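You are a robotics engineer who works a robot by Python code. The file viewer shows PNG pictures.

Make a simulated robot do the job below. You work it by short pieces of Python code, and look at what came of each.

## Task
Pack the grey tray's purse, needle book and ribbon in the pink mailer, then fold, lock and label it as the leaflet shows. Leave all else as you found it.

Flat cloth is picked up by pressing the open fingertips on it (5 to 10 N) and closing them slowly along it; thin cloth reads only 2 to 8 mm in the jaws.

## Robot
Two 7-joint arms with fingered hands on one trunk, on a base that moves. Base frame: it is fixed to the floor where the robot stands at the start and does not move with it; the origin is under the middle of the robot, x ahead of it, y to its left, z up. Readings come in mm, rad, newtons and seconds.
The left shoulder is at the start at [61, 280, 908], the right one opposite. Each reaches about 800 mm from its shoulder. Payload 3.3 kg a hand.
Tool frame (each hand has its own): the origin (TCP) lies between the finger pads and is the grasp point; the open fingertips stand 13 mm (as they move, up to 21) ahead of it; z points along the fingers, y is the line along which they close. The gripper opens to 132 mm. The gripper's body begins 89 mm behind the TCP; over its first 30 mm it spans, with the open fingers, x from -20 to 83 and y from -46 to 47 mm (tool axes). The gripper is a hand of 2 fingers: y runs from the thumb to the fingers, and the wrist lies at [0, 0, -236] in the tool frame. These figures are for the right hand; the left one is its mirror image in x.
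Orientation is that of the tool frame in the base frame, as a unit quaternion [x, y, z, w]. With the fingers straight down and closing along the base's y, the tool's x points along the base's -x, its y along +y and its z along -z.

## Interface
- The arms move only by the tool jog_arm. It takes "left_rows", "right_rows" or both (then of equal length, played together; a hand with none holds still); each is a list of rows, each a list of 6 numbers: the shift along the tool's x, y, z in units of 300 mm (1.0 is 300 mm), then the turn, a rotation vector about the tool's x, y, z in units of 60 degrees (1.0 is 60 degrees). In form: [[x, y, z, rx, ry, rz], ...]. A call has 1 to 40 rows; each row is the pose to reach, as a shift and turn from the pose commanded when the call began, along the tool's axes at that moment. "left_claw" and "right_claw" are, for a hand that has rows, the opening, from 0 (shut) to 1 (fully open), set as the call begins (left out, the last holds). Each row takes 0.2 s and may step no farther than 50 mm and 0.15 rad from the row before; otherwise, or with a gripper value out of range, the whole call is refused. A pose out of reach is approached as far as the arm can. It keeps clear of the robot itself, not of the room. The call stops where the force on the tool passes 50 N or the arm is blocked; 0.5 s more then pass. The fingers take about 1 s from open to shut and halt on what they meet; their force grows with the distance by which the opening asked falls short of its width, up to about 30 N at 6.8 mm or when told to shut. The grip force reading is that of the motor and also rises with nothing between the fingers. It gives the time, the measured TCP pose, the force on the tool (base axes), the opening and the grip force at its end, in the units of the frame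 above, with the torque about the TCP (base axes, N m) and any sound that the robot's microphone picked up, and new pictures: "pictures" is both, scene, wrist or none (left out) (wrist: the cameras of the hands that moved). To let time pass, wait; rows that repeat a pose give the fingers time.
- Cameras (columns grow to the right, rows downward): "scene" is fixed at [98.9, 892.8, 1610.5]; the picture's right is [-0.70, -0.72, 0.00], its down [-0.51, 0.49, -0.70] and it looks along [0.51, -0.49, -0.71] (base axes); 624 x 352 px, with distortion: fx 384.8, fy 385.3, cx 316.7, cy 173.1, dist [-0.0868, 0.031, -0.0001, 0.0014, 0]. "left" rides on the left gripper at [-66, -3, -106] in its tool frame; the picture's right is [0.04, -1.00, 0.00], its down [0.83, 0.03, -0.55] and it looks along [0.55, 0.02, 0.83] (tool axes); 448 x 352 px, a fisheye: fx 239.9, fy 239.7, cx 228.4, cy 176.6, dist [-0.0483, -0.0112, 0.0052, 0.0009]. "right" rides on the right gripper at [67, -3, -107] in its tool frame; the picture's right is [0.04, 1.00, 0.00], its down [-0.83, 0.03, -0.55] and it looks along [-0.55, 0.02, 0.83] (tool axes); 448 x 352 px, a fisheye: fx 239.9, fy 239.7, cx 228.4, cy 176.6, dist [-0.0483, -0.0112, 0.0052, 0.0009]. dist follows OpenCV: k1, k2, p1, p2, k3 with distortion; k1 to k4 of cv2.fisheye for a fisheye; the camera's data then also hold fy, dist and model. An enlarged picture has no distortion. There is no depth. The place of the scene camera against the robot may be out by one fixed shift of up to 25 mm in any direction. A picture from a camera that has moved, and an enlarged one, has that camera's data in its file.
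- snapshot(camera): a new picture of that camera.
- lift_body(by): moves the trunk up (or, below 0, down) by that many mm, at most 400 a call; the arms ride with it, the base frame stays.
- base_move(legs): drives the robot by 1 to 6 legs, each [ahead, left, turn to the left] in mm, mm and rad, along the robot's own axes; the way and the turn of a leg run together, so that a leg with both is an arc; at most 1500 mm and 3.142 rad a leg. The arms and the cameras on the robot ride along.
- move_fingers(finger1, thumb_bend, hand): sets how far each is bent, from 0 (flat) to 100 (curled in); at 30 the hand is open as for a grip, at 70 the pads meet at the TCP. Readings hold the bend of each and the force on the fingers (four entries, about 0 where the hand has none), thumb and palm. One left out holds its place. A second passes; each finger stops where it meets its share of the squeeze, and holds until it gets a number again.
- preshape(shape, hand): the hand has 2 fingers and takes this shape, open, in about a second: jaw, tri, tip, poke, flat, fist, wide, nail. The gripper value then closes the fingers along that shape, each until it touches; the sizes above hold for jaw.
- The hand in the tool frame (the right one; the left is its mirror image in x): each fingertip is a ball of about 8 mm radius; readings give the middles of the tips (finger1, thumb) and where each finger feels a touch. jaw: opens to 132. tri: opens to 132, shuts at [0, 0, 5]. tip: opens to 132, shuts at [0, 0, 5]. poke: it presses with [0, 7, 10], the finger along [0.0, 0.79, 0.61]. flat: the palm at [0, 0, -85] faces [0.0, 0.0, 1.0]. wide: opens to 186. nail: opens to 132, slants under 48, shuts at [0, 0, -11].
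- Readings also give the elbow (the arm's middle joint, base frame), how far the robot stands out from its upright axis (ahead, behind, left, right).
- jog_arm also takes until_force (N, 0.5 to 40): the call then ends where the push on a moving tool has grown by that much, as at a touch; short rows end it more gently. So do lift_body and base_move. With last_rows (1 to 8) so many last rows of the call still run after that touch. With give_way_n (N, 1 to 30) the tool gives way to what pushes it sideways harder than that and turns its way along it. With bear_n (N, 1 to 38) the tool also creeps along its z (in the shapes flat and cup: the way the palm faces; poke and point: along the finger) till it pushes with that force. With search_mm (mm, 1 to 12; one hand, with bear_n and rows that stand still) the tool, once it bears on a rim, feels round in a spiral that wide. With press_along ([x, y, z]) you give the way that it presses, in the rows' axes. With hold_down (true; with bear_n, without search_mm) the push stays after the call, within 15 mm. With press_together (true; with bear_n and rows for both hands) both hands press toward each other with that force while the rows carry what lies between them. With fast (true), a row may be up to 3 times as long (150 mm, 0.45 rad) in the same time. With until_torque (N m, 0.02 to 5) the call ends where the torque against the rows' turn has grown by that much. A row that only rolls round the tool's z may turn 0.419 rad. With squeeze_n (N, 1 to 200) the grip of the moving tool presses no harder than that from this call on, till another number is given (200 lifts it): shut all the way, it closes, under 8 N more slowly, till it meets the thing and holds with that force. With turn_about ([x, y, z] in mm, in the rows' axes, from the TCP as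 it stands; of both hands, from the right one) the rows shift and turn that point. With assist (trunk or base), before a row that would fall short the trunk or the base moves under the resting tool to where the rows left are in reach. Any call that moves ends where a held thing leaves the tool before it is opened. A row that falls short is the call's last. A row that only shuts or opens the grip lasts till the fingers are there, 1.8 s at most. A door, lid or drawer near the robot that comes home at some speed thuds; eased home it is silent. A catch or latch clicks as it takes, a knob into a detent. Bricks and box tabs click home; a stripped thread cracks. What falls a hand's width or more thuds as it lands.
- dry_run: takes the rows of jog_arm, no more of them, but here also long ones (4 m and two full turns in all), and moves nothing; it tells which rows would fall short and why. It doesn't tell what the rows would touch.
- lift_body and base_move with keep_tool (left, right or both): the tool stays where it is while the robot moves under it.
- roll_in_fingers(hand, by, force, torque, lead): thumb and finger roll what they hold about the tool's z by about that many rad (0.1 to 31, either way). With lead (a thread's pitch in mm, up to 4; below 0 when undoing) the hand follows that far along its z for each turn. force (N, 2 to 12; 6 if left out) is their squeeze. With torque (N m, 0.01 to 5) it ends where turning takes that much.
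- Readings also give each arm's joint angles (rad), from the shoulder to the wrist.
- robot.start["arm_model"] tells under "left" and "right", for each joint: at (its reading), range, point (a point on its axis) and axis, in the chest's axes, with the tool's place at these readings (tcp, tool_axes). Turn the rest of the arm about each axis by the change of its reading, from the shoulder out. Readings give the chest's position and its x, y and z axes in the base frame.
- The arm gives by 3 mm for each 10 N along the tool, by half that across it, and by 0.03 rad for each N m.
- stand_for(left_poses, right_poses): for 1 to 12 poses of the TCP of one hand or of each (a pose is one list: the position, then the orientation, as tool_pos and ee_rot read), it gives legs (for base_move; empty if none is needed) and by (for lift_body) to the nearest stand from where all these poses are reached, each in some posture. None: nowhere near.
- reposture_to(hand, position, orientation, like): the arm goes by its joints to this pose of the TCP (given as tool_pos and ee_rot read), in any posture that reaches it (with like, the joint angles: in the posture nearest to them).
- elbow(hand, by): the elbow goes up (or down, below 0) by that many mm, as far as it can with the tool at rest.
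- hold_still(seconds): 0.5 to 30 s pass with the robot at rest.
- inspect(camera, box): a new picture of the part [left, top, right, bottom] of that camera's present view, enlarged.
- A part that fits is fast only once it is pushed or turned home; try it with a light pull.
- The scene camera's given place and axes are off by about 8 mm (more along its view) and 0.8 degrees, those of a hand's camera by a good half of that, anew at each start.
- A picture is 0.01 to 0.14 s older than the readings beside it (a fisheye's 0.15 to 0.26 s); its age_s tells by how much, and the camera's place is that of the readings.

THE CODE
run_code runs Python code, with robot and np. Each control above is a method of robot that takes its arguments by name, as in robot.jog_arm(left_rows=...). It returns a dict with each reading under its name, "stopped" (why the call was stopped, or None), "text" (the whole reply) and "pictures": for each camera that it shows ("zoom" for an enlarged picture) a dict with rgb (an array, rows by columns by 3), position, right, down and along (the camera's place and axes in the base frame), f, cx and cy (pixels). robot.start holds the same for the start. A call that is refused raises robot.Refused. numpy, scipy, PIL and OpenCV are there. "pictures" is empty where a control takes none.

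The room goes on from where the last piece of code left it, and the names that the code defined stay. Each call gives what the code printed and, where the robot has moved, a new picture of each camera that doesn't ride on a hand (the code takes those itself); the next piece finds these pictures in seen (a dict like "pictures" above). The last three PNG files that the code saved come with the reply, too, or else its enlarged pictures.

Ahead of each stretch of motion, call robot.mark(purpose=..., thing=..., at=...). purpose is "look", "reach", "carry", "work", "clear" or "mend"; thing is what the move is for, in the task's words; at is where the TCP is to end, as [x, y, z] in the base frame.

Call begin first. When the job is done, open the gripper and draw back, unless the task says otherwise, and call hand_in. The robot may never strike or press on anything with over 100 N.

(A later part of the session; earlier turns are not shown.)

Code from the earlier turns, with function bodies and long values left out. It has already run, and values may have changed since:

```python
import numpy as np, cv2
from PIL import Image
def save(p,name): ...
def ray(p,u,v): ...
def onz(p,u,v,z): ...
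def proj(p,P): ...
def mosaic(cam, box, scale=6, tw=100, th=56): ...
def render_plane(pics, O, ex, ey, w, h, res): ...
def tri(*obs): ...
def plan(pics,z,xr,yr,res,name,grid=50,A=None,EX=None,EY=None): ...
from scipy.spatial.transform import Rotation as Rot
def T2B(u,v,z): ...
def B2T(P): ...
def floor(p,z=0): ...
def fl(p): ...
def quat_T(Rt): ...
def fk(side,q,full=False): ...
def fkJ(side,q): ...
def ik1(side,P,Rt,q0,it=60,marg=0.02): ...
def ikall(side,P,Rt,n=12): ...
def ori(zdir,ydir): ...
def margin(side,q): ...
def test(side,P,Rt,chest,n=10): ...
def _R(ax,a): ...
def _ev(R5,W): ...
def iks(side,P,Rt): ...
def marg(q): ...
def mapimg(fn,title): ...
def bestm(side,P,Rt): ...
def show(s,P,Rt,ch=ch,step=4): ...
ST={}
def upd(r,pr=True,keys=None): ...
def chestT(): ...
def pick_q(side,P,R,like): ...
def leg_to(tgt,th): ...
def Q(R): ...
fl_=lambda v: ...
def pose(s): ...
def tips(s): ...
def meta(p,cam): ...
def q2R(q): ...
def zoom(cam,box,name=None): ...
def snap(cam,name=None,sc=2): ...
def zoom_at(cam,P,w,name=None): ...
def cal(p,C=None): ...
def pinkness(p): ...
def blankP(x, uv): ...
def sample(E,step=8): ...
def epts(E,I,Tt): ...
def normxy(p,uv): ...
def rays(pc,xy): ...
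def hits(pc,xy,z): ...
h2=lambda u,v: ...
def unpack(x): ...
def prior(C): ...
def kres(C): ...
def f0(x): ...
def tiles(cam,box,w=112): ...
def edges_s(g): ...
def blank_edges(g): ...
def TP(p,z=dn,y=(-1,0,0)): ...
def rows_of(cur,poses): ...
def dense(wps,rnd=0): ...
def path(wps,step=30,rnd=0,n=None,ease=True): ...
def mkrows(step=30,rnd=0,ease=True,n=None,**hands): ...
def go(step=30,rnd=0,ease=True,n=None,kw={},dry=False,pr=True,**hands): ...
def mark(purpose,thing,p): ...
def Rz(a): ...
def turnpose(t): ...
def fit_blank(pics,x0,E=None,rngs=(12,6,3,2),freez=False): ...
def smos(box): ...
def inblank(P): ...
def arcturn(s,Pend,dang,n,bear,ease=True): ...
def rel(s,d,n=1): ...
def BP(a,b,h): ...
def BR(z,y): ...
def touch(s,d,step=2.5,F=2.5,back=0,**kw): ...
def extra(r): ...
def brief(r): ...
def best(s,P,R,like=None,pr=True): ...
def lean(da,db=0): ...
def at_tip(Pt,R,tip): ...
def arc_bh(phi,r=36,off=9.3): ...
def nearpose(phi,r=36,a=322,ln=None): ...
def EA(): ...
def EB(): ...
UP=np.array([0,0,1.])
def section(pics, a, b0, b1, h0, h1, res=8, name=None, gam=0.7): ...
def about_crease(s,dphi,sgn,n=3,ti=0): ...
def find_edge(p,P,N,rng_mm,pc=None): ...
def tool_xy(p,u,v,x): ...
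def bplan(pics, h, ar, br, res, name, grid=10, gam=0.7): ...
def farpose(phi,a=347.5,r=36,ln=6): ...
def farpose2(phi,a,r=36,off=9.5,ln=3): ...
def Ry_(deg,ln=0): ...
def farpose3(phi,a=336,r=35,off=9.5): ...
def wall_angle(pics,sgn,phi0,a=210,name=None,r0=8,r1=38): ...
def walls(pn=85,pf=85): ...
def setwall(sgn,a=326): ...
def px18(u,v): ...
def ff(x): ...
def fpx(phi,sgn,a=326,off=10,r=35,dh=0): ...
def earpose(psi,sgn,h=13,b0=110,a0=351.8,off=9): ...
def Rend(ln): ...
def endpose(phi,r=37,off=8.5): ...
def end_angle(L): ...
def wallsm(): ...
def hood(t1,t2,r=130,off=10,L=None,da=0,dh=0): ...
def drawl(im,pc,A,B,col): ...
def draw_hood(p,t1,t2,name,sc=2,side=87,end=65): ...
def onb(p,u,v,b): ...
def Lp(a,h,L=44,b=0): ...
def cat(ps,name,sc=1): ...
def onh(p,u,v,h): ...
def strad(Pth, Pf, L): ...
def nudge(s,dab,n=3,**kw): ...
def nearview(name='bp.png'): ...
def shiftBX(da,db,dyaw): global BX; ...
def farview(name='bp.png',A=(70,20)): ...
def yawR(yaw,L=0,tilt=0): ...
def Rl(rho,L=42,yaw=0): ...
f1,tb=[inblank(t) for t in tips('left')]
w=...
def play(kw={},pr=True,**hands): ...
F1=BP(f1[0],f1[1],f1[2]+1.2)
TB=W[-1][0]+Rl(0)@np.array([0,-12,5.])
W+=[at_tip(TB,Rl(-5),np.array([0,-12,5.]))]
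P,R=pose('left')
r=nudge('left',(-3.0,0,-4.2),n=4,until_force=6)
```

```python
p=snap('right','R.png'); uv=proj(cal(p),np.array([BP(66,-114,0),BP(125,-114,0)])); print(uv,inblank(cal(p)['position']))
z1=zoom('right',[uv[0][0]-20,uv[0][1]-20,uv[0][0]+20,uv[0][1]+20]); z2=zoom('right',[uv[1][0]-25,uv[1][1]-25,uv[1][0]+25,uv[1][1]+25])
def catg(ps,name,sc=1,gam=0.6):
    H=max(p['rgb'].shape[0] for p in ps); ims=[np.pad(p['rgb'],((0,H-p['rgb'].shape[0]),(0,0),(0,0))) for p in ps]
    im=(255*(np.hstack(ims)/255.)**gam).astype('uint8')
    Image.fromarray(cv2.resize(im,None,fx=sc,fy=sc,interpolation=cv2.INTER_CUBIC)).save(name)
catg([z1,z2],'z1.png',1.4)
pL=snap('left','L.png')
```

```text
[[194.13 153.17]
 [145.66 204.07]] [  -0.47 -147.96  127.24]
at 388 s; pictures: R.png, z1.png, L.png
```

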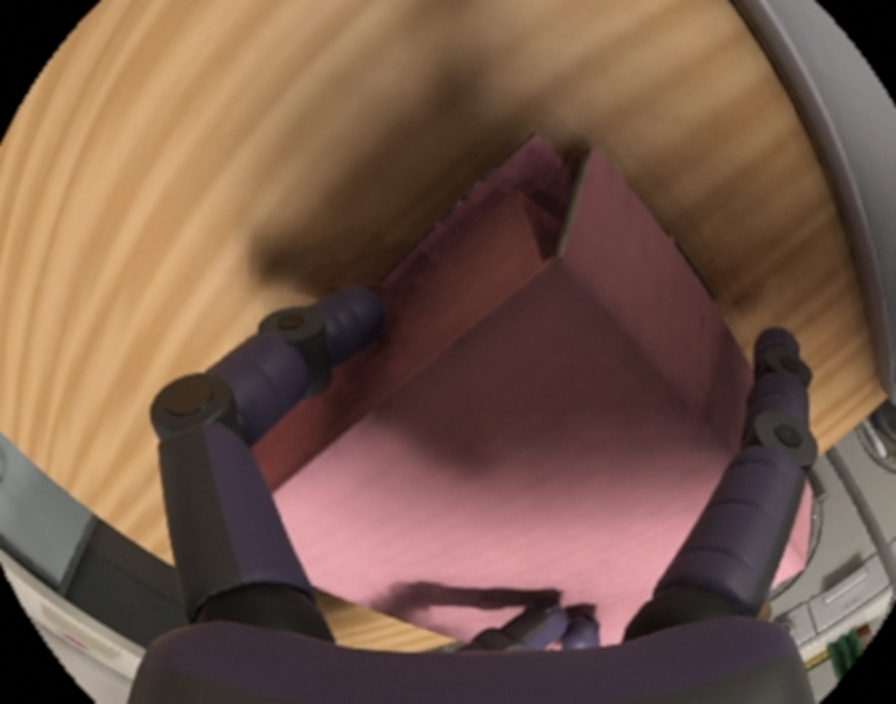

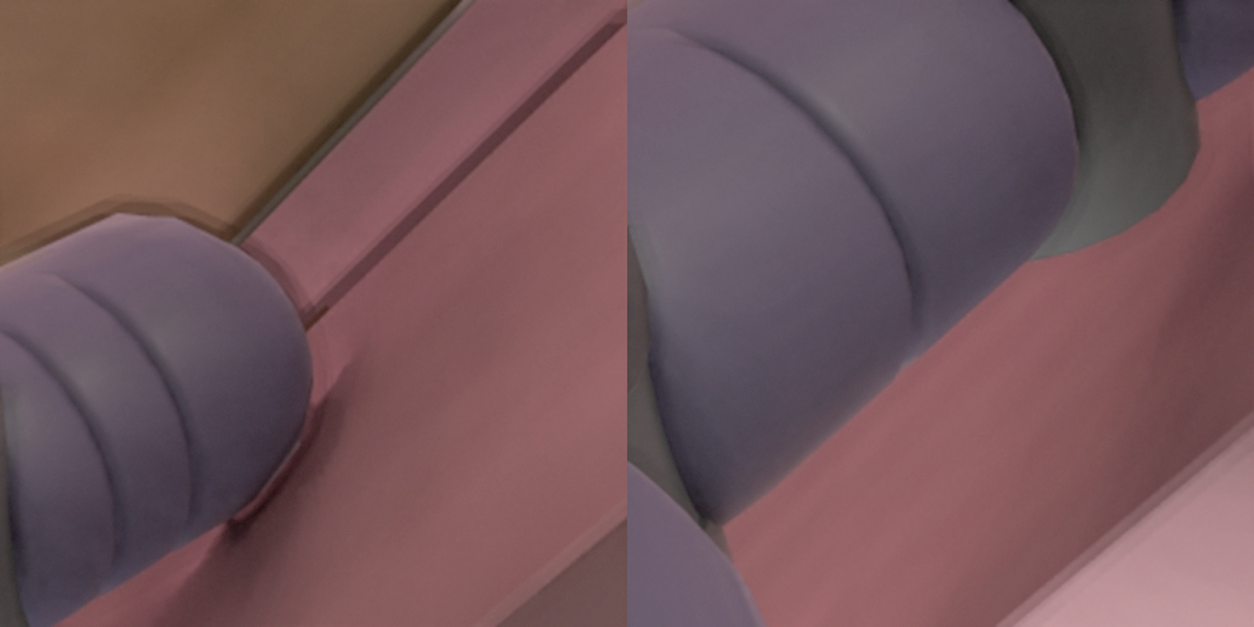

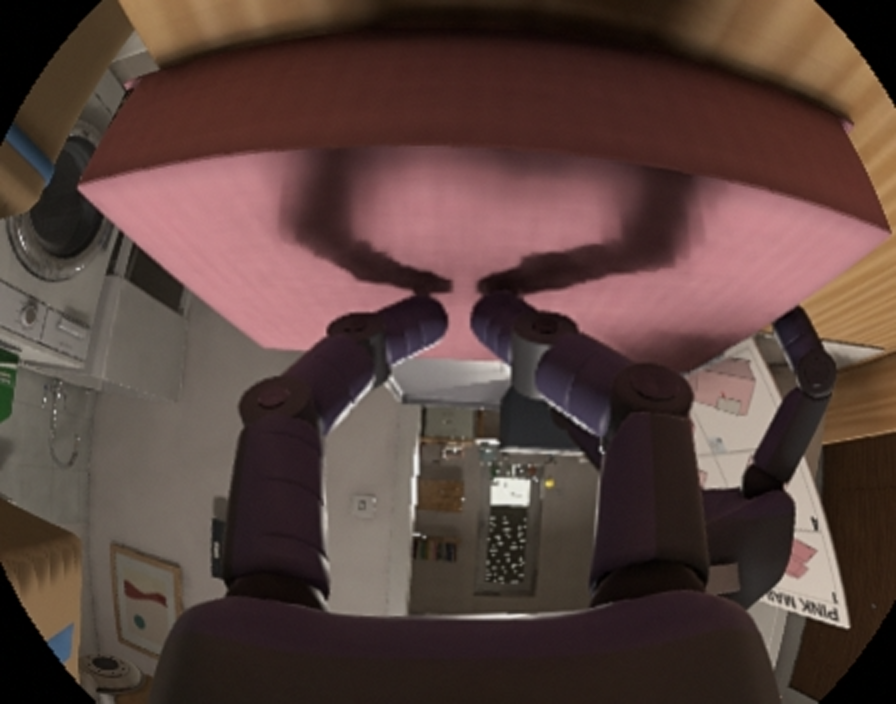

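```python
mark('work','far side wall of the pink mailer',pose('right')[0]+EB()*2)
r=nudge('right',(0,2.2,0.8),n=2,until_force=4.5)
print([l for l in r['text'].split('\n') if 'sound' in l or 'click' in l], [k for k in r if k not in ST or 'sound' in k])
nearview(); zz1=farview('bp1.png')
```

```text
t 388.6 stopped: None
  left T [ 63.1 120.  945.6] F [-2.2  0.4  4. ] open 5.3 ff 0.0 3.9 q [ 1.39  0.29 -1.84  1.61 -0.55  0.05 -0.22]
  right T [168.6  67.  901.8] F [ 1.1  0.4 -1. ] open 112.9 ff 0.0 2.4 q [ 1.57 -0.15 -2.21  0.84 -1.04  0.42 -1.25]
  >> left_touch: [-, [-4.4, -12.8, 14.8]]
  >> right_touch: [-, [-5.8, -25.8, 2.8]]
tips [array([-16.84, -25.49,  26.49]), array([  67.96, -119.82,   18.25])] [array([100.21,  18.05,  61.18]), array([99.66, -5.12, 58.65])]
[] ['text', 'pictures']
at 389 s; pictures: scene, bp.png, bp1.png
```

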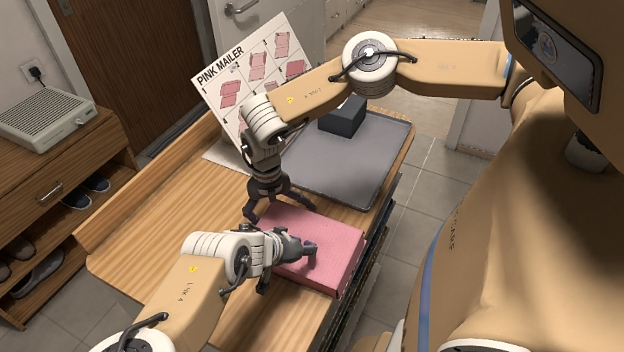

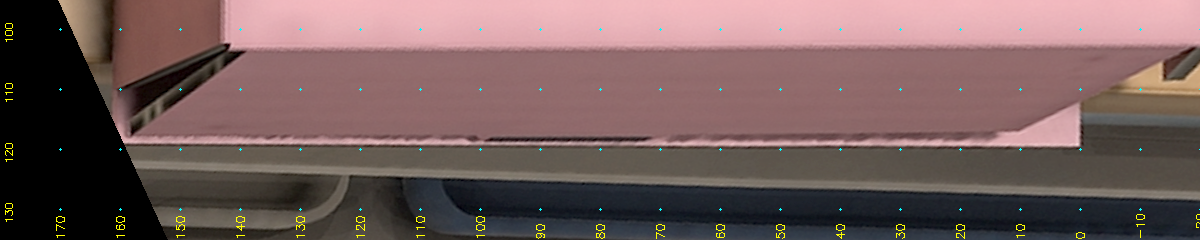

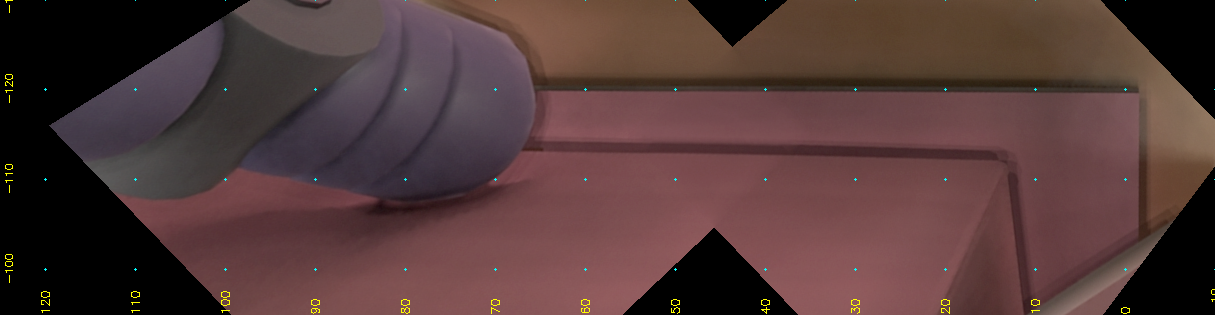

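```python
P,R=pose('right')
W=[(P-EB()*4+UP*12,R),(P-EB()*3+UP*50,R),(P+EB()*24+UP*52,R)]
mark('reach','lid of the pink mailer',P+EB()*24+UP*40)
r=go(right=W,step=14,rnd=10)
print([inblank(t) for t in tips('right')])
r=touch('right',(0,0,-16),step=3,F=3.0)
print([inblank(t) for t in tips('right')],[inblank(t) for t in tips('left')])
nearview(); zz1=farview('bp1.png',A=(90,30))
```

```text
t 390.6 stopped: None
  left T [ 62.9 120.1 945.8] F [-0.9  1.5  3.9] open 5.3 ff 0.0 4.0 q [ 1.39  0.29 -1.84  1.62 -0.55  0.04 -0.21]
  right T [142.2  66.  952.8] F [ 0.2 -0.2 -0.3] open 112.1 ff 0.0 0.1 q [ 1.71 -0.01 -2.06  1.18 -1.14  0.32 -1.13]
  >> left_touch: [-, [-5.9, -15.3, 14.4]]
[array([-16.94,   0.95,  77.49]), array([ 67.1 , -93.12,  69.14])]
t 392.4 stopped: stopped in row 6 (right hand): the force on the tool changed by as much as was asked; the commanded pose now lies on the row's line, as far along as the tool got
  left T [ 63.3 119.9 945.6] F [-0.7 -0.1  1.2] open 6.0 ff 0.0 1.3 q [ 1.39  0.29 -1.84  1.62 -0.55  0.04 -0.22]
  right T [143.8  64.8 943. ] F [-0.3 -0.4  0.5] open 112.0 ff 0.0 0.3 q [ 1.69 -0.02 -2.08  1.16 -1.13  0.31 -1.13]
  >> left_touch: [-, [-5.4, -13.5, 14.1]]
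  >> right_touch: [-, [5.0, -31.1, 12.2]]
[array([-18.24,  -0.69,  67.5 ]), array([ 65.82, -94.77,  59.39])] [array([100.17,  17.87,  61.18]), array([99.57, -5.29, 58.64])]
at 392 s; pictures: scene, bp.png, bp1.png
```

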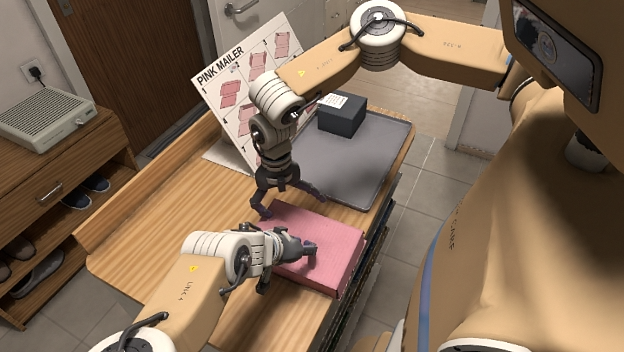

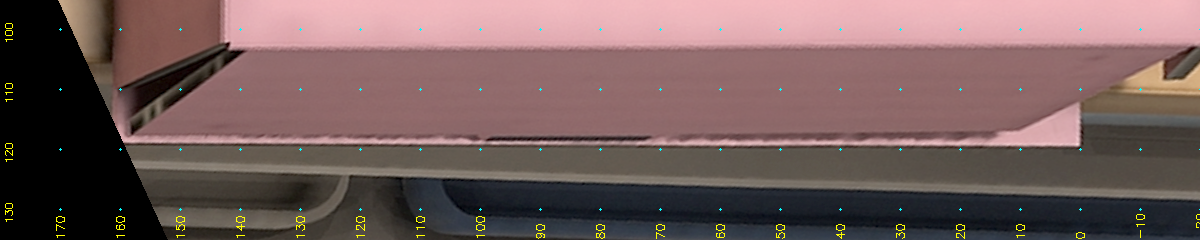

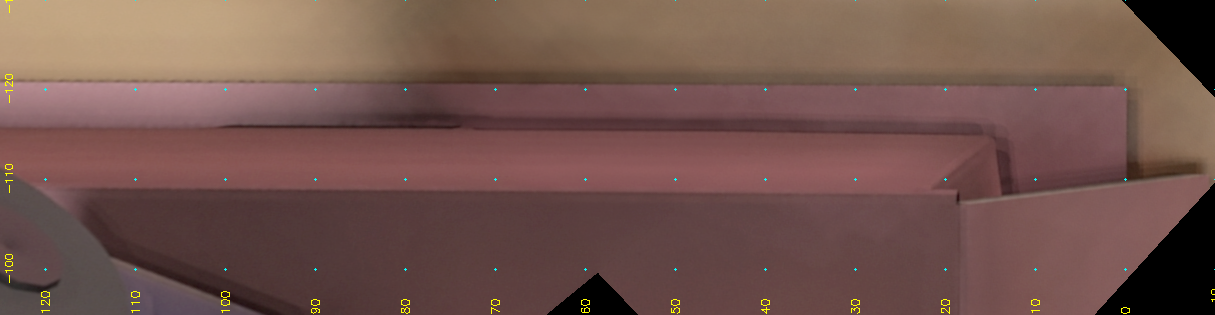

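```python
mark('work','lid of the pink mailer',pose('right')[0]-UP*1.3)
r=nudge('right',(0,0,-1.3),n=1)
oL=116; tTL=np.array([0,-(oL/2+9),5.]); tFL=np.array([0,oL/2+8.2,5.])
wf=at_tip(BP(137,4,60),Rl(18.5,42,-3),tTL); print(inblank(wf[0]+wf[1]@tFL)); best('left',*wf)
P,R=pose('left')
w1=(P+UP*9+EA()*3+EB()*4,Rl(-3))
w2=at_tip(BP(132,4,68),Rl(-1,42,-2),tTL)
mark('reach','lid and near side wall of the pink mailer',wf)
W=[w1]+path([w1,w2],15,0,4,False)+path([w2,wf],15,0,4,False)
for w in W: print(inblank(w[0]+w[1]@tTL),inblank(w[0]+w[1]@tFL))
r=play(left=W,kw=dict(left_claw=oL/132))
nearview(); pL=snap('left','L.png')
```

```text
t 392.7 stopped: None
  left T [ 63.2 119.8 945.6] F [-0.8  0.1  0.5] open 6.1 ff 0.1 0.8 q [ 1.39  0.29 -1.84  1.62 -0.55  0.04 -0.22]
  right T [141.7  65.7 944.3] F [ 1.7 -0.7  3.9] open 111.4 ff 0.0 4.2 q [ 1.69 -0.02 -2.08  1.16 -1.13  0.31 -1.13]
  >> left_touch: [-, [-5.4, -14.2, 13.3]]
  >> right_touch: [-, [5.1, -30.5, 11.9]]
tips [array([-17.43,   1.3 ,  68.95]), array([ 66.79, -92.62,  60.65])] [array([100.11,  18.  ,  61.18]), array([99.52, -5.16, 58.64])]
[130.39 130.14  17.74]
left [  0. 152. 924.] [ 0.47  0.45 -1.04  2.07 -0.78 -0.79 -1.02] 0.44 elbow [-132.  556. 1063.]
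[103.05 -55.99  65.77] [103.05  77.02  72.74]
[110.29 -41.01  66.33] [109.13  92.06  72.14]
[117.53 -26.02  66.88] [115.2  107.08  71.53]
[124.76 -11.01  67.44] [121.28 122.1   70.93]
[132.   4.  68.] [127.35 137.1   70.32]
[133.21   3.27  66.05] [128.15 136.07  57.04]
[134.45   3.03  64.1 ] [128.92 134.56  43.83]
[135.71   3.27  62.09] [129.66 132.58  30.71]
[137.   4.  60.] [130.39 130.14  17.74]
t 395.0 stopped: None
  left T [  0.3 152.1 922.5] F [-0.6 -0.5  0.5] open 115.0 ff 0.0 0.1 q [ 1.18  0.46 -1.97  2.1  -0.21 -0.72 -0.65]
  right T [141.8  66.  944.1] F [ 0.  -1.2  4.4] open 111.2 ff 0.0 3.7 q [ 1.69 -0.02 -2.08  1.16 -1.12  0.31 -1.13]
  >> right_touch: [-, [4.9, -29.9, 11.8]]
tips R [array([-17.15,   1.21,  68.51]), array([ 67.07, -92.74,  60.52])] L [array([131.78, 129.55,  16.89]), array([137.43,   4.35,  57.99])]
at 395 s; pictures: scene, bp.png, L.png
```

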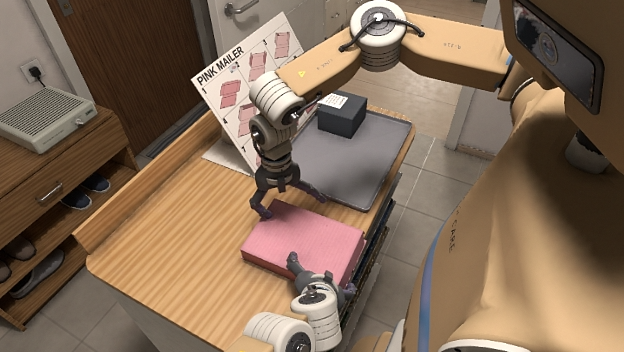

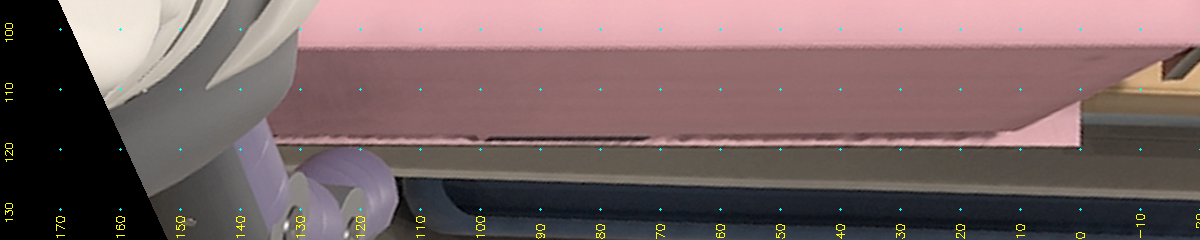

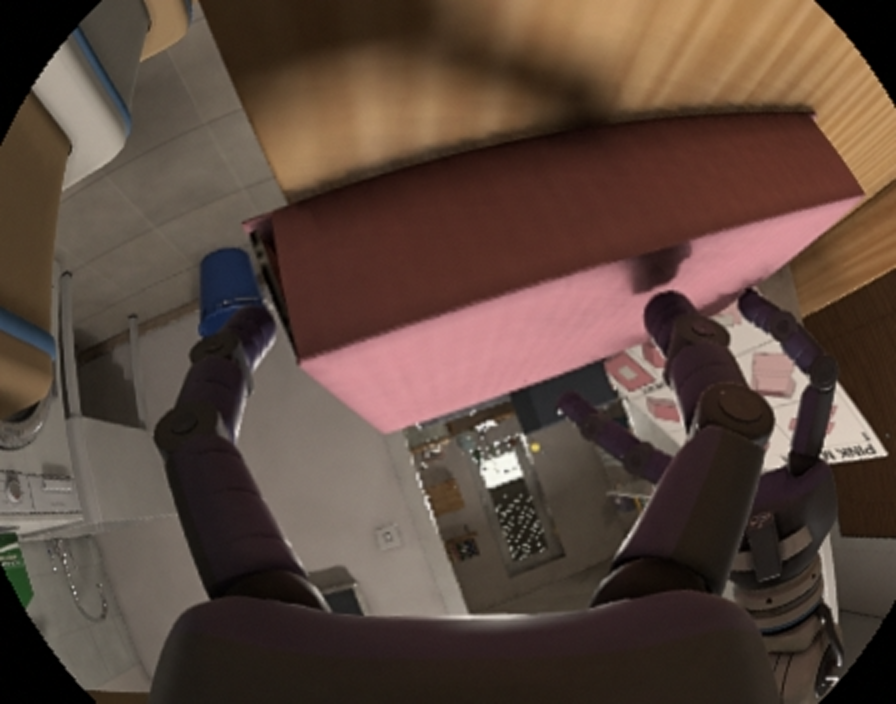

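```python
def bear(s,N,n=4,**kw):
    P,R=pose(s)
    r=upd(robot.jog_arm(**{s+'_rows':[[0.]*6]*n},bear_n=N,press_along=fl_(R.T@[0,0,-1]),hold_down=True,**kw)); extra(r)
    print('tips R',[inblank(t) for t in tips('right')],'L',[inblank(t) for t in tips('left')]); return r
mark('work','lid of the pink mailer',pose('left')[0]-UP*3)
r=bear('left',12)
nearview(); pL=snap('left','L.png')
```

```text
t 396.1 stopped: None
  left T [  1.2 152.2 914.7] F [-1.5  0.1  7.9] open 115.8 ff 0.0 8.0 q [ 1.14  0.46 -1.98  2.08 -0.14 -0.72 -0.73]
  right T [141.3  66.  944.1] F [0.8 0.  3.8] open 111.5 ff 0.0 3.4 q [ 1.69 -0.02 -2.08  1.15 -1.12  0.31 -1.14]
  >> left_mean force: [-1.04, -0.58, 4.39]
  >> left_still pressing with: 12
  >> left_touch: [-, [-3.8, -70.6, 9.7]]
  >> right_mean force: [1.09, -0.17, 3.59]
  >> right_touch: [-, [4.9, -31.0, 11.9]]
tips R [array([-17.06,   1.71,  68.51]), array([ 67.16, -92.23,  60.52])] L [array([131.82, 128.3 ,   8.21]), array([137.83,   2.41,  53.43])]
at 396 s; pictures: scene, bp.png, L.png
```

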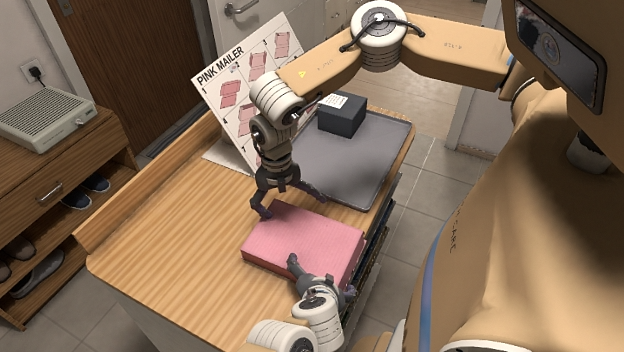

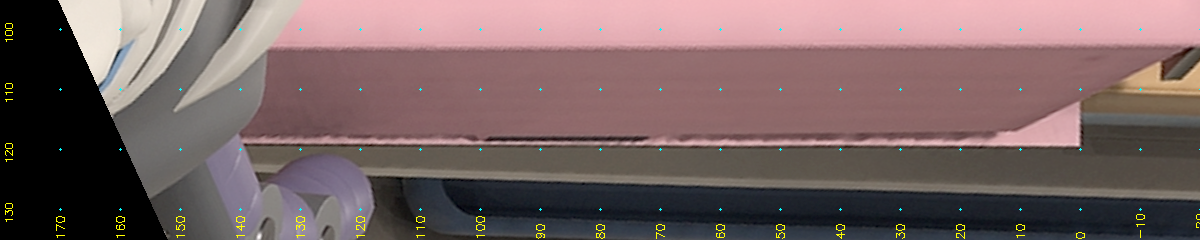

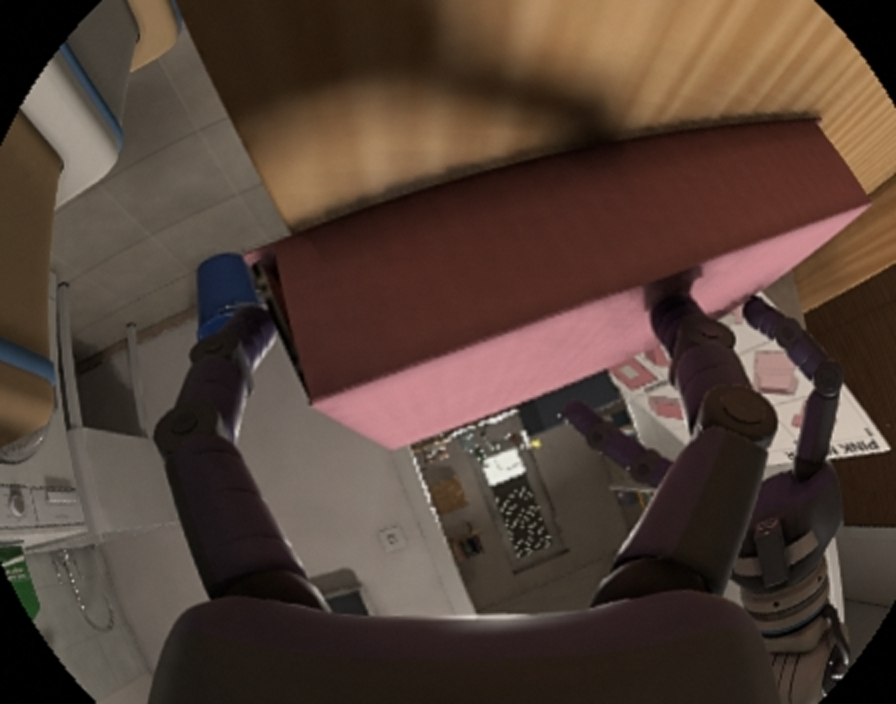

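```python
wC,oC=strad((50,-120,14),(-0.5,-45,15),8); print(oC); best('right',*wC)
pre=(wC[0]-EA()*21-EB()*8+UP*1,wC[1])
P,R=pose('right')
W=[(P+UP*14,R),(pre[0]+UP*56-EA()*3,pre[1]),(pre[0]+UP*30-EA()*4-EB()*2,pre[1]),pre]
mark('reach','front wall and far side wall of the pink mailer',pre)
r=go(right=W,step=12,rnd=10,kw=dict(right_claw=oC/186))
print([inblank(t) for t in tips('right')],[inblank(t) for t in tips('left')])
nearview(); zz1=farview('bp1.png',A=(90,30)); pR=snap('right','R.png')
```

```text
73.82261885170104
right [155.  43. 901.] [ 1.54 -0.02 -2.13  0.83 -1.08  0.47 -1.26] 0.38 elbow [   6.  -78. 1275.]
t 399.2 stopped: None
  left T [  1.5 152.5 914.9] F [-1.6  0.7 12.7] open 114.8 ff 0.0 11.8 q [ 1.14  0.46 -1.98  2.08 -0.13 -0.73 -0.75]
  right T [164.9  22.1 899.6] F [0.4 0.4 0.5] open 73.5 ff 0.1 0.0 q [ 1.55  0.01 -2.18  0.84 -1.05  0.51 -1.27]
  >> left_still pressing with: 12
  >> left_touch: [-, [-4.9, -70.4, 11.5]]
[array([-21.95, -53.7 ,  14.26]), array([  28.68, -128.45,   12.13])] [array([131.66, 127.72,   7.79]), array([138.48,   2.92,  53.26])]
at 399 s; pictures: scene, bp.png, bp1.png, R.png
```

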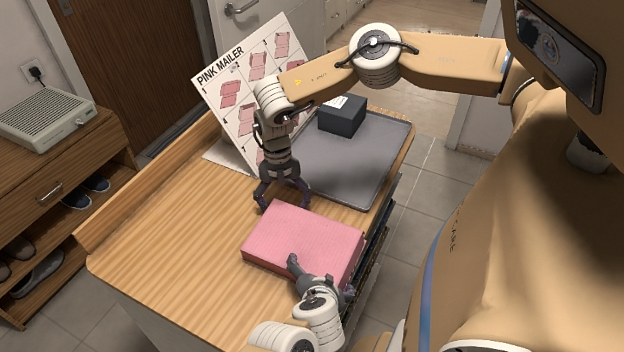

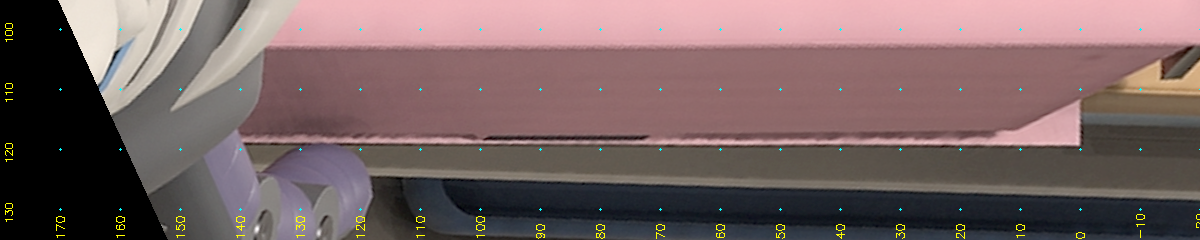

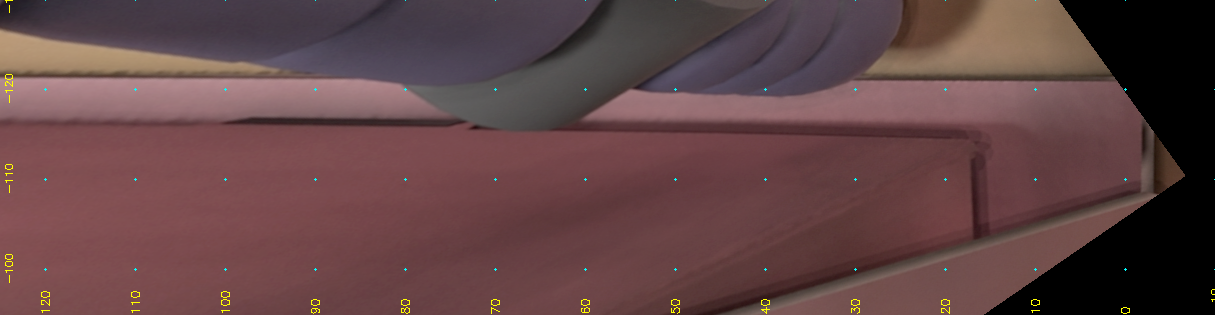

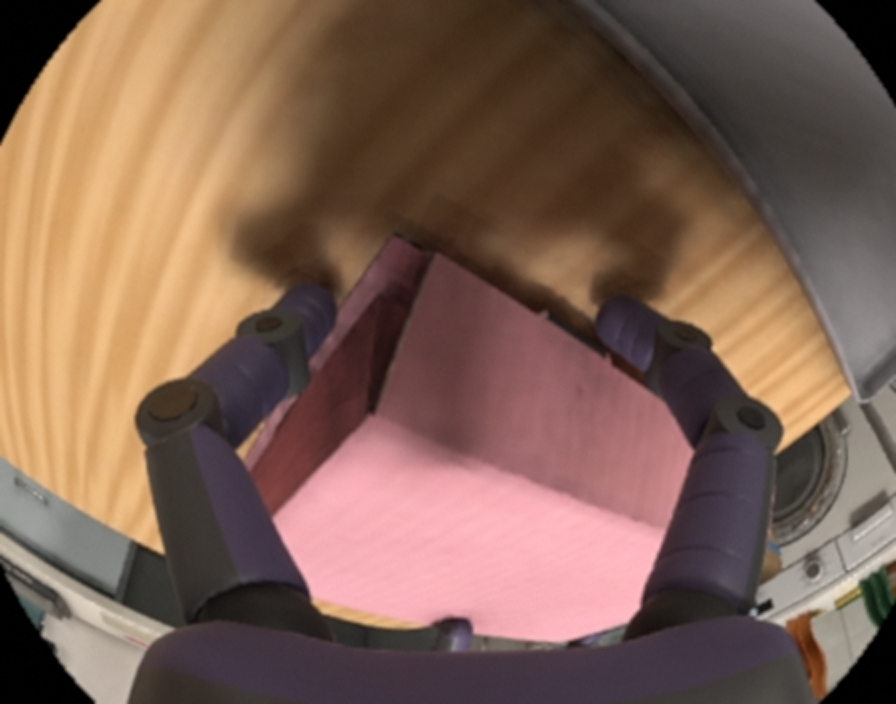

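```python
def lpinch(o_new,droll=0.,N=10,da=0.,n=3):
    global oL
    P,R=pose('left'); tb=np.array(ST['left_fingertips'][1]); Pt=P+R@tb
    tb2=tb+np.array([0,(oL-o_new)/2,0])
    W=[]
    for k in range(n):
        f=min(1,(k+1)/2); Rk=Rot.from_rotvec(EA()*np.radians(droll*f)).as_matrix()@R
        W.append(at_tip(Pt+EA()*da*f,Rk,tb2))
    mark('work','near side wall of the pink mailer',W[-1])
    kw=dict(bear_n=N,press_along=fl_(R.T@[0,0,-1]),hold_down=True)
    if o_new!=oL: kw['left_claw']=o_new/132
    r=play(left=W,kw=kw); oL=o_new; return r
r=lpinch(105,droll=3.0,N=10)
nearview(); zz1=farview('bp1.png',A=(90,30))
```

```text
t 400.3 stopped: None
  left T [  4.2 151.4 922. ] F [-5.3 -0.2 16.4] open 88.7 ff 4.5 18.0 q [ 1.17  0.47 -1.96  2.08 -0.2  -0.67 -0.66]
  right T [164.3  21.7 899.8] F [ 1.9 -0.8 -0.2] open 74.9 ff 0.0 2.2 q [ 1.55  0.01 -2.18  0.84 -1.04  0.51 -1.27]
  >> left_still pressing with: 10
  >> left_touch: [[-0.5, 42.8, 8.0], [-5.6, -60.2, 12.0]]
  >> right_touch: [-, [-4.5, -40.9, 5.7]]
tips R [array([-22.24, -53.05,  14.32]), array([  28.86, -129.66,   12.9 ])] L [array([129.83, 108.83,  20.79]), array([136.  ,   9.74,  53.76])]
at 400 s; pictures: scene, bp.png, bp1.png
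```

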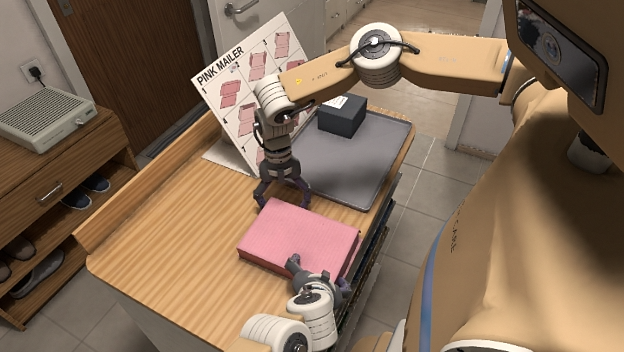

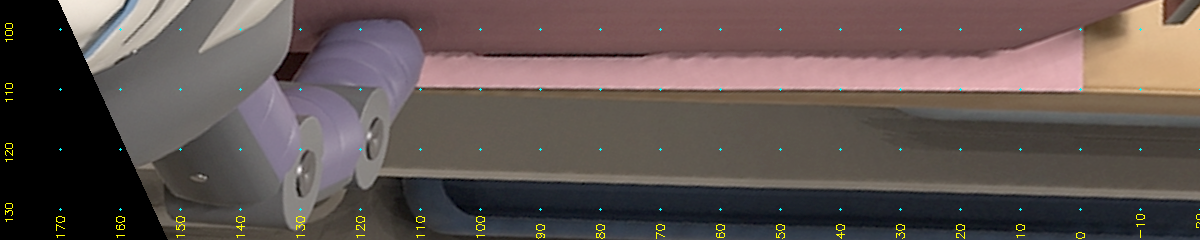

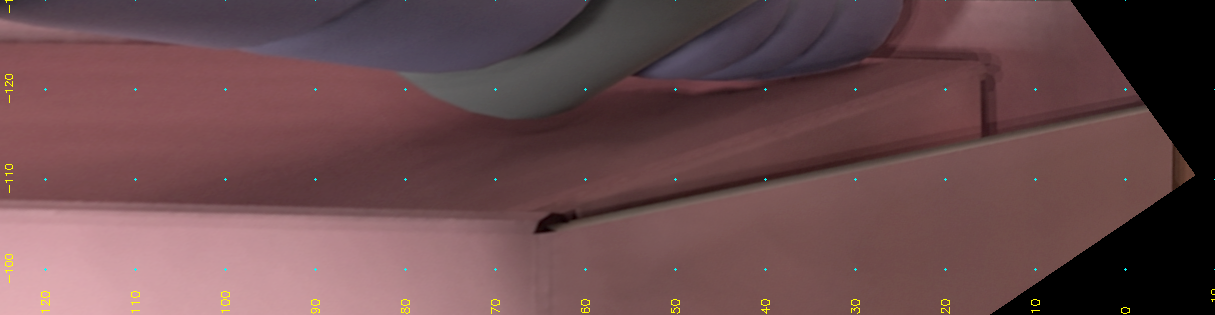

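```python
shiftBX(-0.3,-8.7,-0.2)
print({k:v for k,v in ST.items() if k.startswith('left_') and k not in('left_joint angles',)})
print([inblank(t) for t in tips('right')],[inblank(t) for t in tips('left')])
nearview(); zz1=farview('bp1.png',A=(110,20)); pL=snap('left','L.png')
```

```text
BX [ 81.82  16.66 881.61] 91.57
{'left_tool_pos': [397.5, 590.9, 922.0], 'left_ee_rot': [0.737, -0.544, 0.391, 0.085], 'left_contact_force': [-4.9, -1.9, 16.4], 'left_torque': [0.37, -0.96, -0.08], 'left_opening': 88.7, 'left_gripper_force': 4.5, 'left_shape': 'jaw', 'left_bend': [45.0, 43.0], 'left_finger forces': [4.5, 0.1, 0.0, 0.0, 18.0, 0.1], 'left_fingertips': [[-0.5, 48.3, 7.0], [0.0, -56.3, 5.2]], 'left_elbow': [234.2, 966.0, 1184.2], 'left_mean force': [-1.04, -0.58, 4.39], 'left_touch': [[-0.5, 42.8, 8.0], [-5.6, -60.2, 12.0]], 'left_still pressing with': 10}
[array([-21.78, -44.43,  14.32]), array([  29.58, -120.86,   12.9 ])] [array([129.72, 117.99,  20.79]), array([136.23,  18.92,  53.76])]
at 400 s; pictures: bp.png, bp1.png, L.png
```

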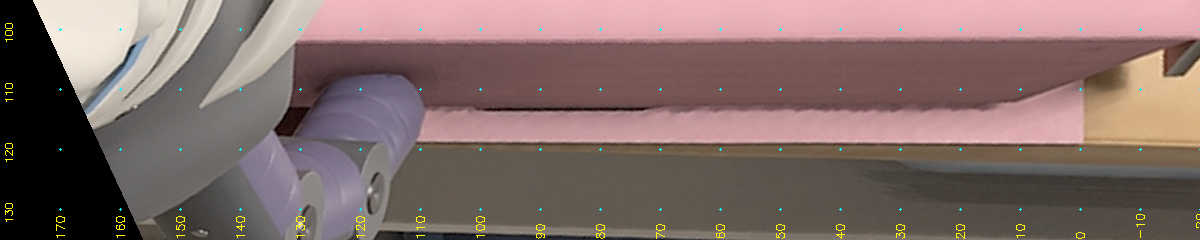

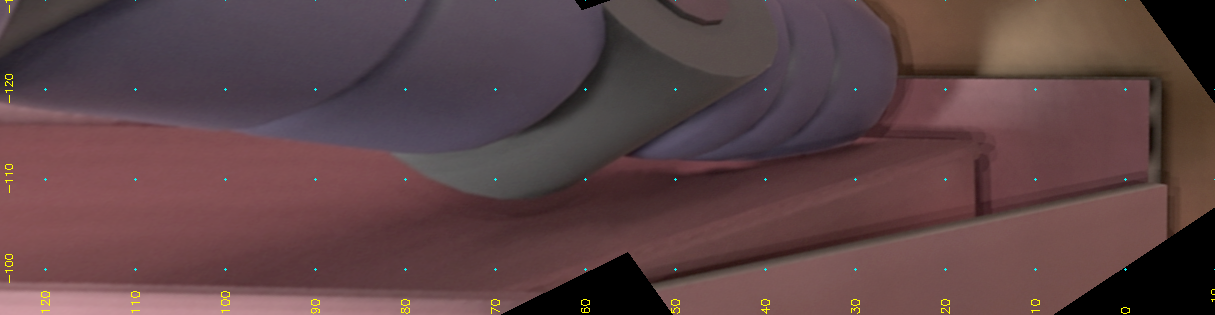

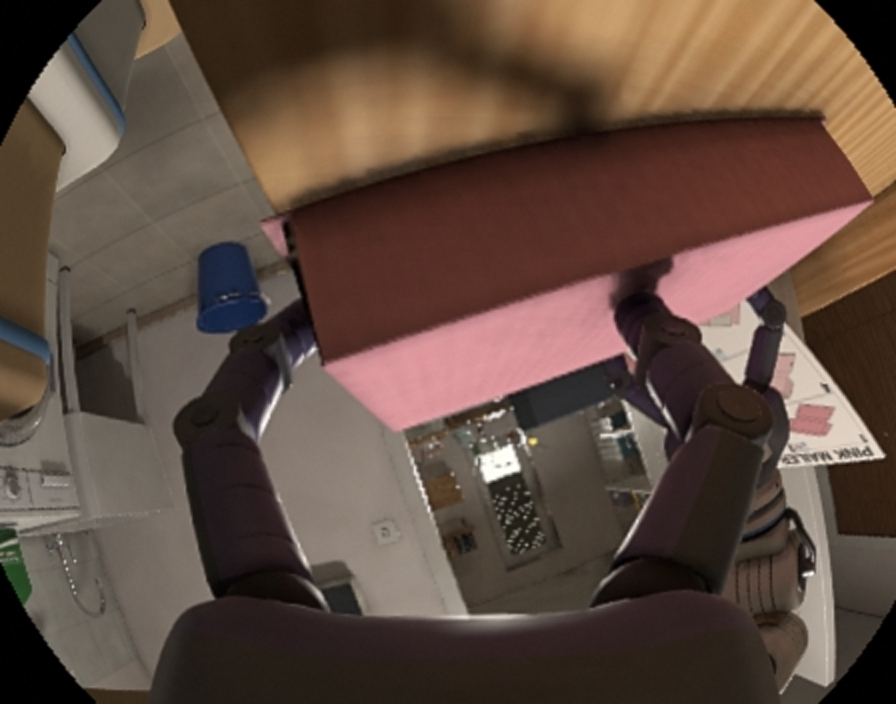

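```python
oL=88.7
r=lpinch(93,droll=0,N=14)
print({k:v for k,v in ST.items() if k in('left_bend','left_fingertips','left_gripper_force')})
nearview(); zz1=farview('bp1.png',A=(110,20))
```

```text
t 401.4 stopped: None
  left T [  4.1 151.6 921.7] F [-1.9 -0.8 14.5] open 92.7 ff 0.0 13.8 q [ 1.17  0.47 -1.95  2.08 -0.21 -0.67 -0.65]
  right T [164.5  21.3 899.3] F [ 2.9 -0.8  1.3] open 74.1 ff 0.1 3.0 q [ 1.55  0.01 -2.17  0.84 -1.04  0.51 -1.27]
  >> left_mean force: [-2.8, -2.05, 14.31]
  >> left_still pressing with: 14
  >> left_touch: [-, [-5.7, -61.9, 11.1]]
  >> right_mean force: [3.02, 0.42, 0.17]
  >> right_touch: [-, [-4.5, -40.1, 6.6]]
tips R [array([-22.07, -44.54,  13.71]), array([  27.97, -120.43,   12.85])] L [array([130.64, 124.11,  21.04]), array([137.08,  18.12,  54.41])]
{'left_gripper_force': 0.0, 'left_bend': [42.0, 41.0], 'left_fingertips': [[0.2, 53.8, 4.9], [0.3, -57.5, 4.1]]}
at 401 s; pictures: scene, bp.png, bp1.png
```

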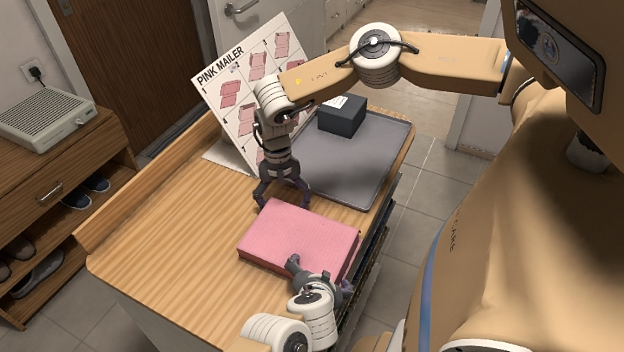

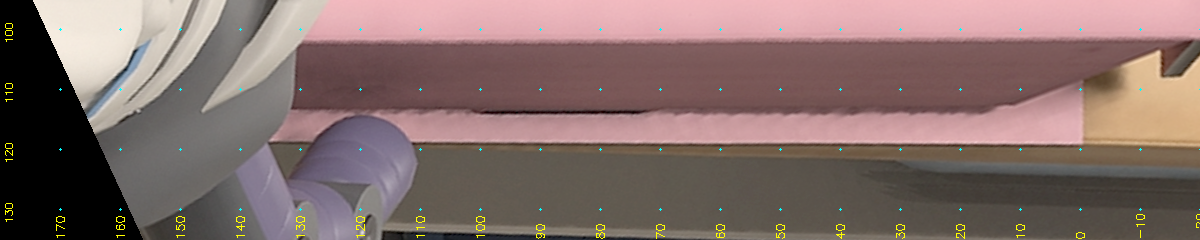

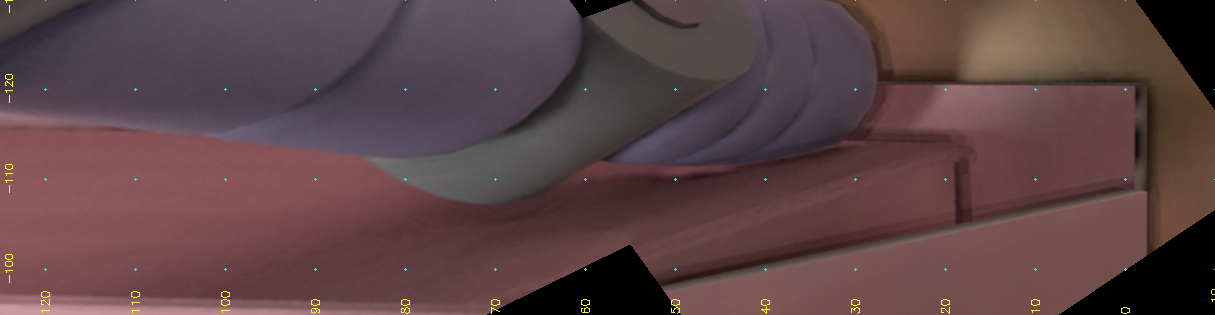

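```python
mark('work','lid of the pink mailer',pose('left')[0])
r=bear('left',17,n=2)
P,R=pose('right')
W=[(P+EA()*4-EB()*2.5+UP*0.7,R),(P+EA()*21.5-EB()*2.5+UP*0.7,R)]
mark('work','front wall of the pink mailer',W[-1])
r=go(right=W,step=4,ease=False,kw=dict(until_force=11))
print([inblank(t) for t in tips('right')],[inblank(t) for t in tips('left')])
def frontview(name='bf.png',B=(-105,-60)):
    p=snap('right'); uv=proj(cal(p),np.array([BP(8,b,3) for b in B]))
    zz=[zoom('right',[u-40,v-40,u+40,v+40]) for u,v in uv]
    bplan(zz,0,(-8,30),(-125,-20),11,name); return zz
nearview(); zz1=farview('bp1.png',A=(110,20)); zf=frontview()
```

```text
t 402.3 stopped: None
  left T [  4.9 151.4 921.8] F [-2.3 -0.2 17.9] open 92.2 ff 0.1 17.9 q [ 1.17  0.47 -1.96  2.08 -0.2  -0.68 -0.66]
  right T [164.5  21.3 899.4] F [ 2.6 -0.4  0.2] open 74.1 ff 0.1 3.4 q [ 1.55  0.01 -2.17  0.84 -1.04  0.51 -1.27]
  >> left_mean force: [-1.88, -0.62, 15.83]
  >> left_still pressing with: 17
  >> left_touch: [-, [-5.4, -61.1, 12.6]]
  >> right_mean force: [3.46, 0.4, 0.18]
  >> right_touch: [-, [-4.8, -40.6, 6.3]]
tips R [array([-22.07, -44.54,  13.81]), array([  27.97, -120.43,   12.95])] L [array([130.22, 123.18,  20.83]), array([137.08,  18.28,  54.89])]
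t 403.9 stopped: None
  left T [  5.6 152.3 923.1] F [-0.1  0.1 18. ] open 91.5 ff 0.0 18.2 q [ 1.17  0.47 -1.95  2.08 -0.2  -0.68 -0.66]
  right T [167.2  42.9 900.3] F [-0.3 -2.2 -0.7] open 74.9 ff 2.1 0.0 q [ 1.54 -0.08 -2.22  0.74 -1.04  0.57 -1.26]
  >> left_still pressing with: 17
  >> left_touch: [-, [-5.1, -60.3, 12.7]]
  >> right_touch: [[-5.1, 42.8, 6.5], -]
[array([ -0.4 , -47.59,  14.03]), array([  49.54, -122.97,   14.22])] [array([130.85, 122.36,  21.95]), array([137.34,  17.69,  55.15])]
at 404 s; pictures: scene, bp.png, bp1.png, bf.png
```

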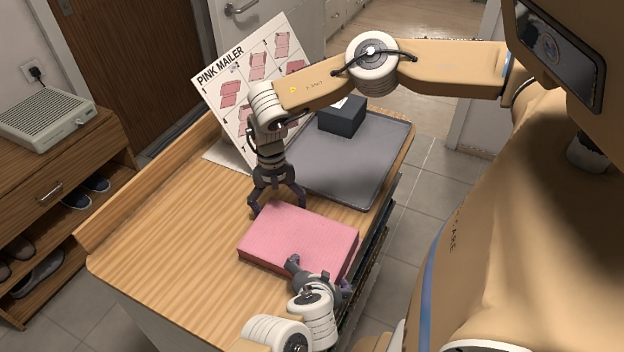

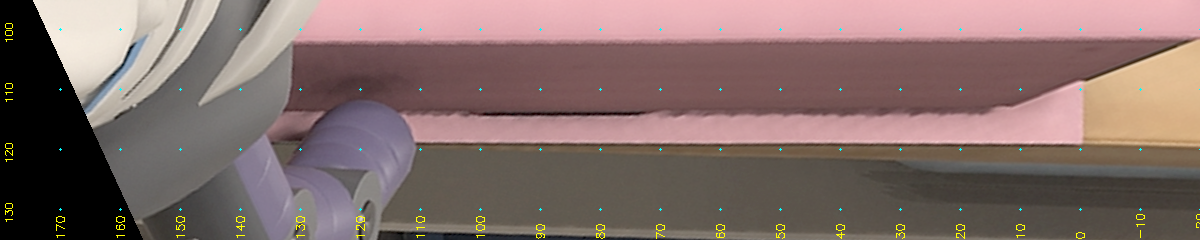

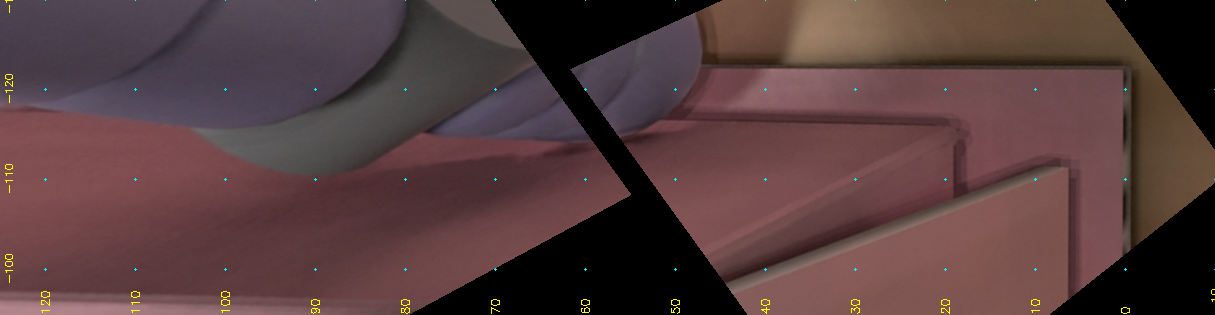

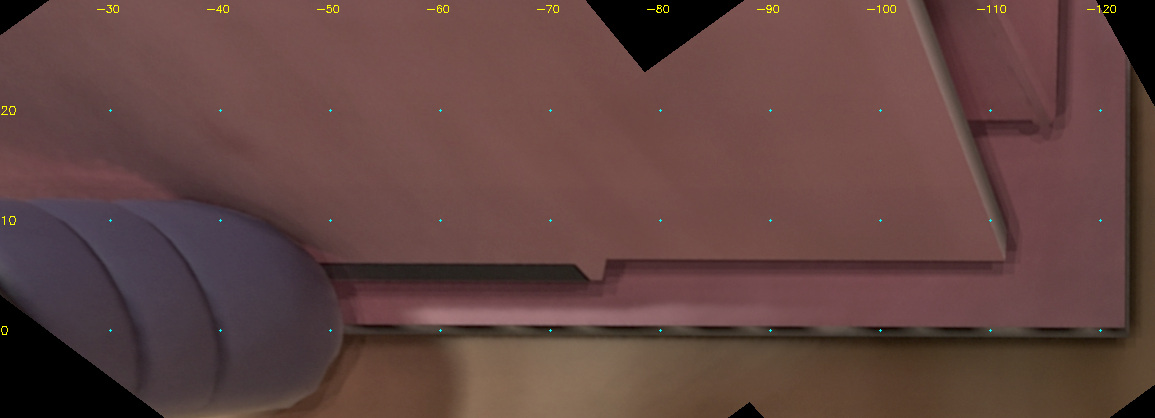

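```python
def lturn(roll=0.,yaw=0.,da=0.,db=0.,N=15,n=4):
    P,R=pose('left'); tb=np.array(ST['left_fingertips'][1]); Pc=P+R@tb-UP*8.5; tc=R.T@(Pc-P)
    W=[]
    for k in range(n):
        f=(k+1)/n; Rk=Rot.from_rotvec(UP*np.radians(yaw*f)).as_matrix()@Rot.from_rotvec(-EA()*np.radians(roll*f)).as_matrix()@R
        W.append(at_tip(Pc+(EA()*da+EB()*db)*f,Rk,tc))
    print('finger1 to',inblank(W[-1][0]+W[-1][1]@np.array(ST['left_fingertips'][0])))
    mark('work','near side wall of the pink mailer',W[-1])
    return play(left=W,kw=dict(bear_n=N,press_along=fl_(R.T@[0,0,-1]),hold_down=True))
def snd(r): print('SOUND:',[l for l in r['text'].split('\n') if 'sound' in l.lower() or 'click' in l.lower() or 'heard' in l.lower()])
P,R=pose('left'); tb=np.array(ST['left_fingertips'][1]); Pc=P+R@tb-UP*8.5; tc=R.T@(Pc-P)
Rk=Rot.from_rotvec(UP*np.radians(9)).as_matrix()@Rot.from_rotvec(-EA()*np.radians(5)).as_matrix()@R
w=at_tip(Pc,Rk,tc); f=inblank(w[0]+w[1]@np.array(ST['left_fingertips'][0])); print(f); best('left',*w)
if f[1]<119 and f[0]<125 and 10<f[2]<15:
    r=lturn(roll=5,yaw=9,da=-2.5,N=15); snd(r)
    nearview(); zz1=farview('bp1.png',A=(110,30)); zf=frontview()
```

```text
[114.95 117.53  12.93]
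left [  7. 144. 918.] [ 0.28  0.39 -1.08  2.08 -0.3  -0.98 -1.44] 0.43 elbow [-180.  541. 1036.]
finger1 to [112.45 117.53  12.93]
t 405.2 stopped: None
  left T [  7.1 142.3 917.3] F [ 1.9  2.9 13.1] open 92.4 ff 1.4 12.4 q [ 1.06  0.39 -1.98  2.09 -0.01 -0.98 -0.76]
  right T [167.7  43.  900.5] F [-1.6 -2.6 -0.1] open 72.9 ff 2.2 0.1 q [ 1.54 -0.08 -2.21  0.74 -1.04  0.57 -1.26]
  >> left_still pressing with: 15
  >> left_touch: [[-1.2, 50.3, 8.4], [-4.5, -56.7, 11.6]]
  >> right_touch: [[-4.9, 40.5, 7.2], -]
tips R [array([ -1.03, -49.78,  14.34]), array([  49.7 , -123.89,   13.87])] L [array([113.54, 119.63,  11.45]), array([136.15,  19.23,  52.24])]
SOUND: []
at 405 s; pictures: scene, bp.png, bp1.png, bf.png
```

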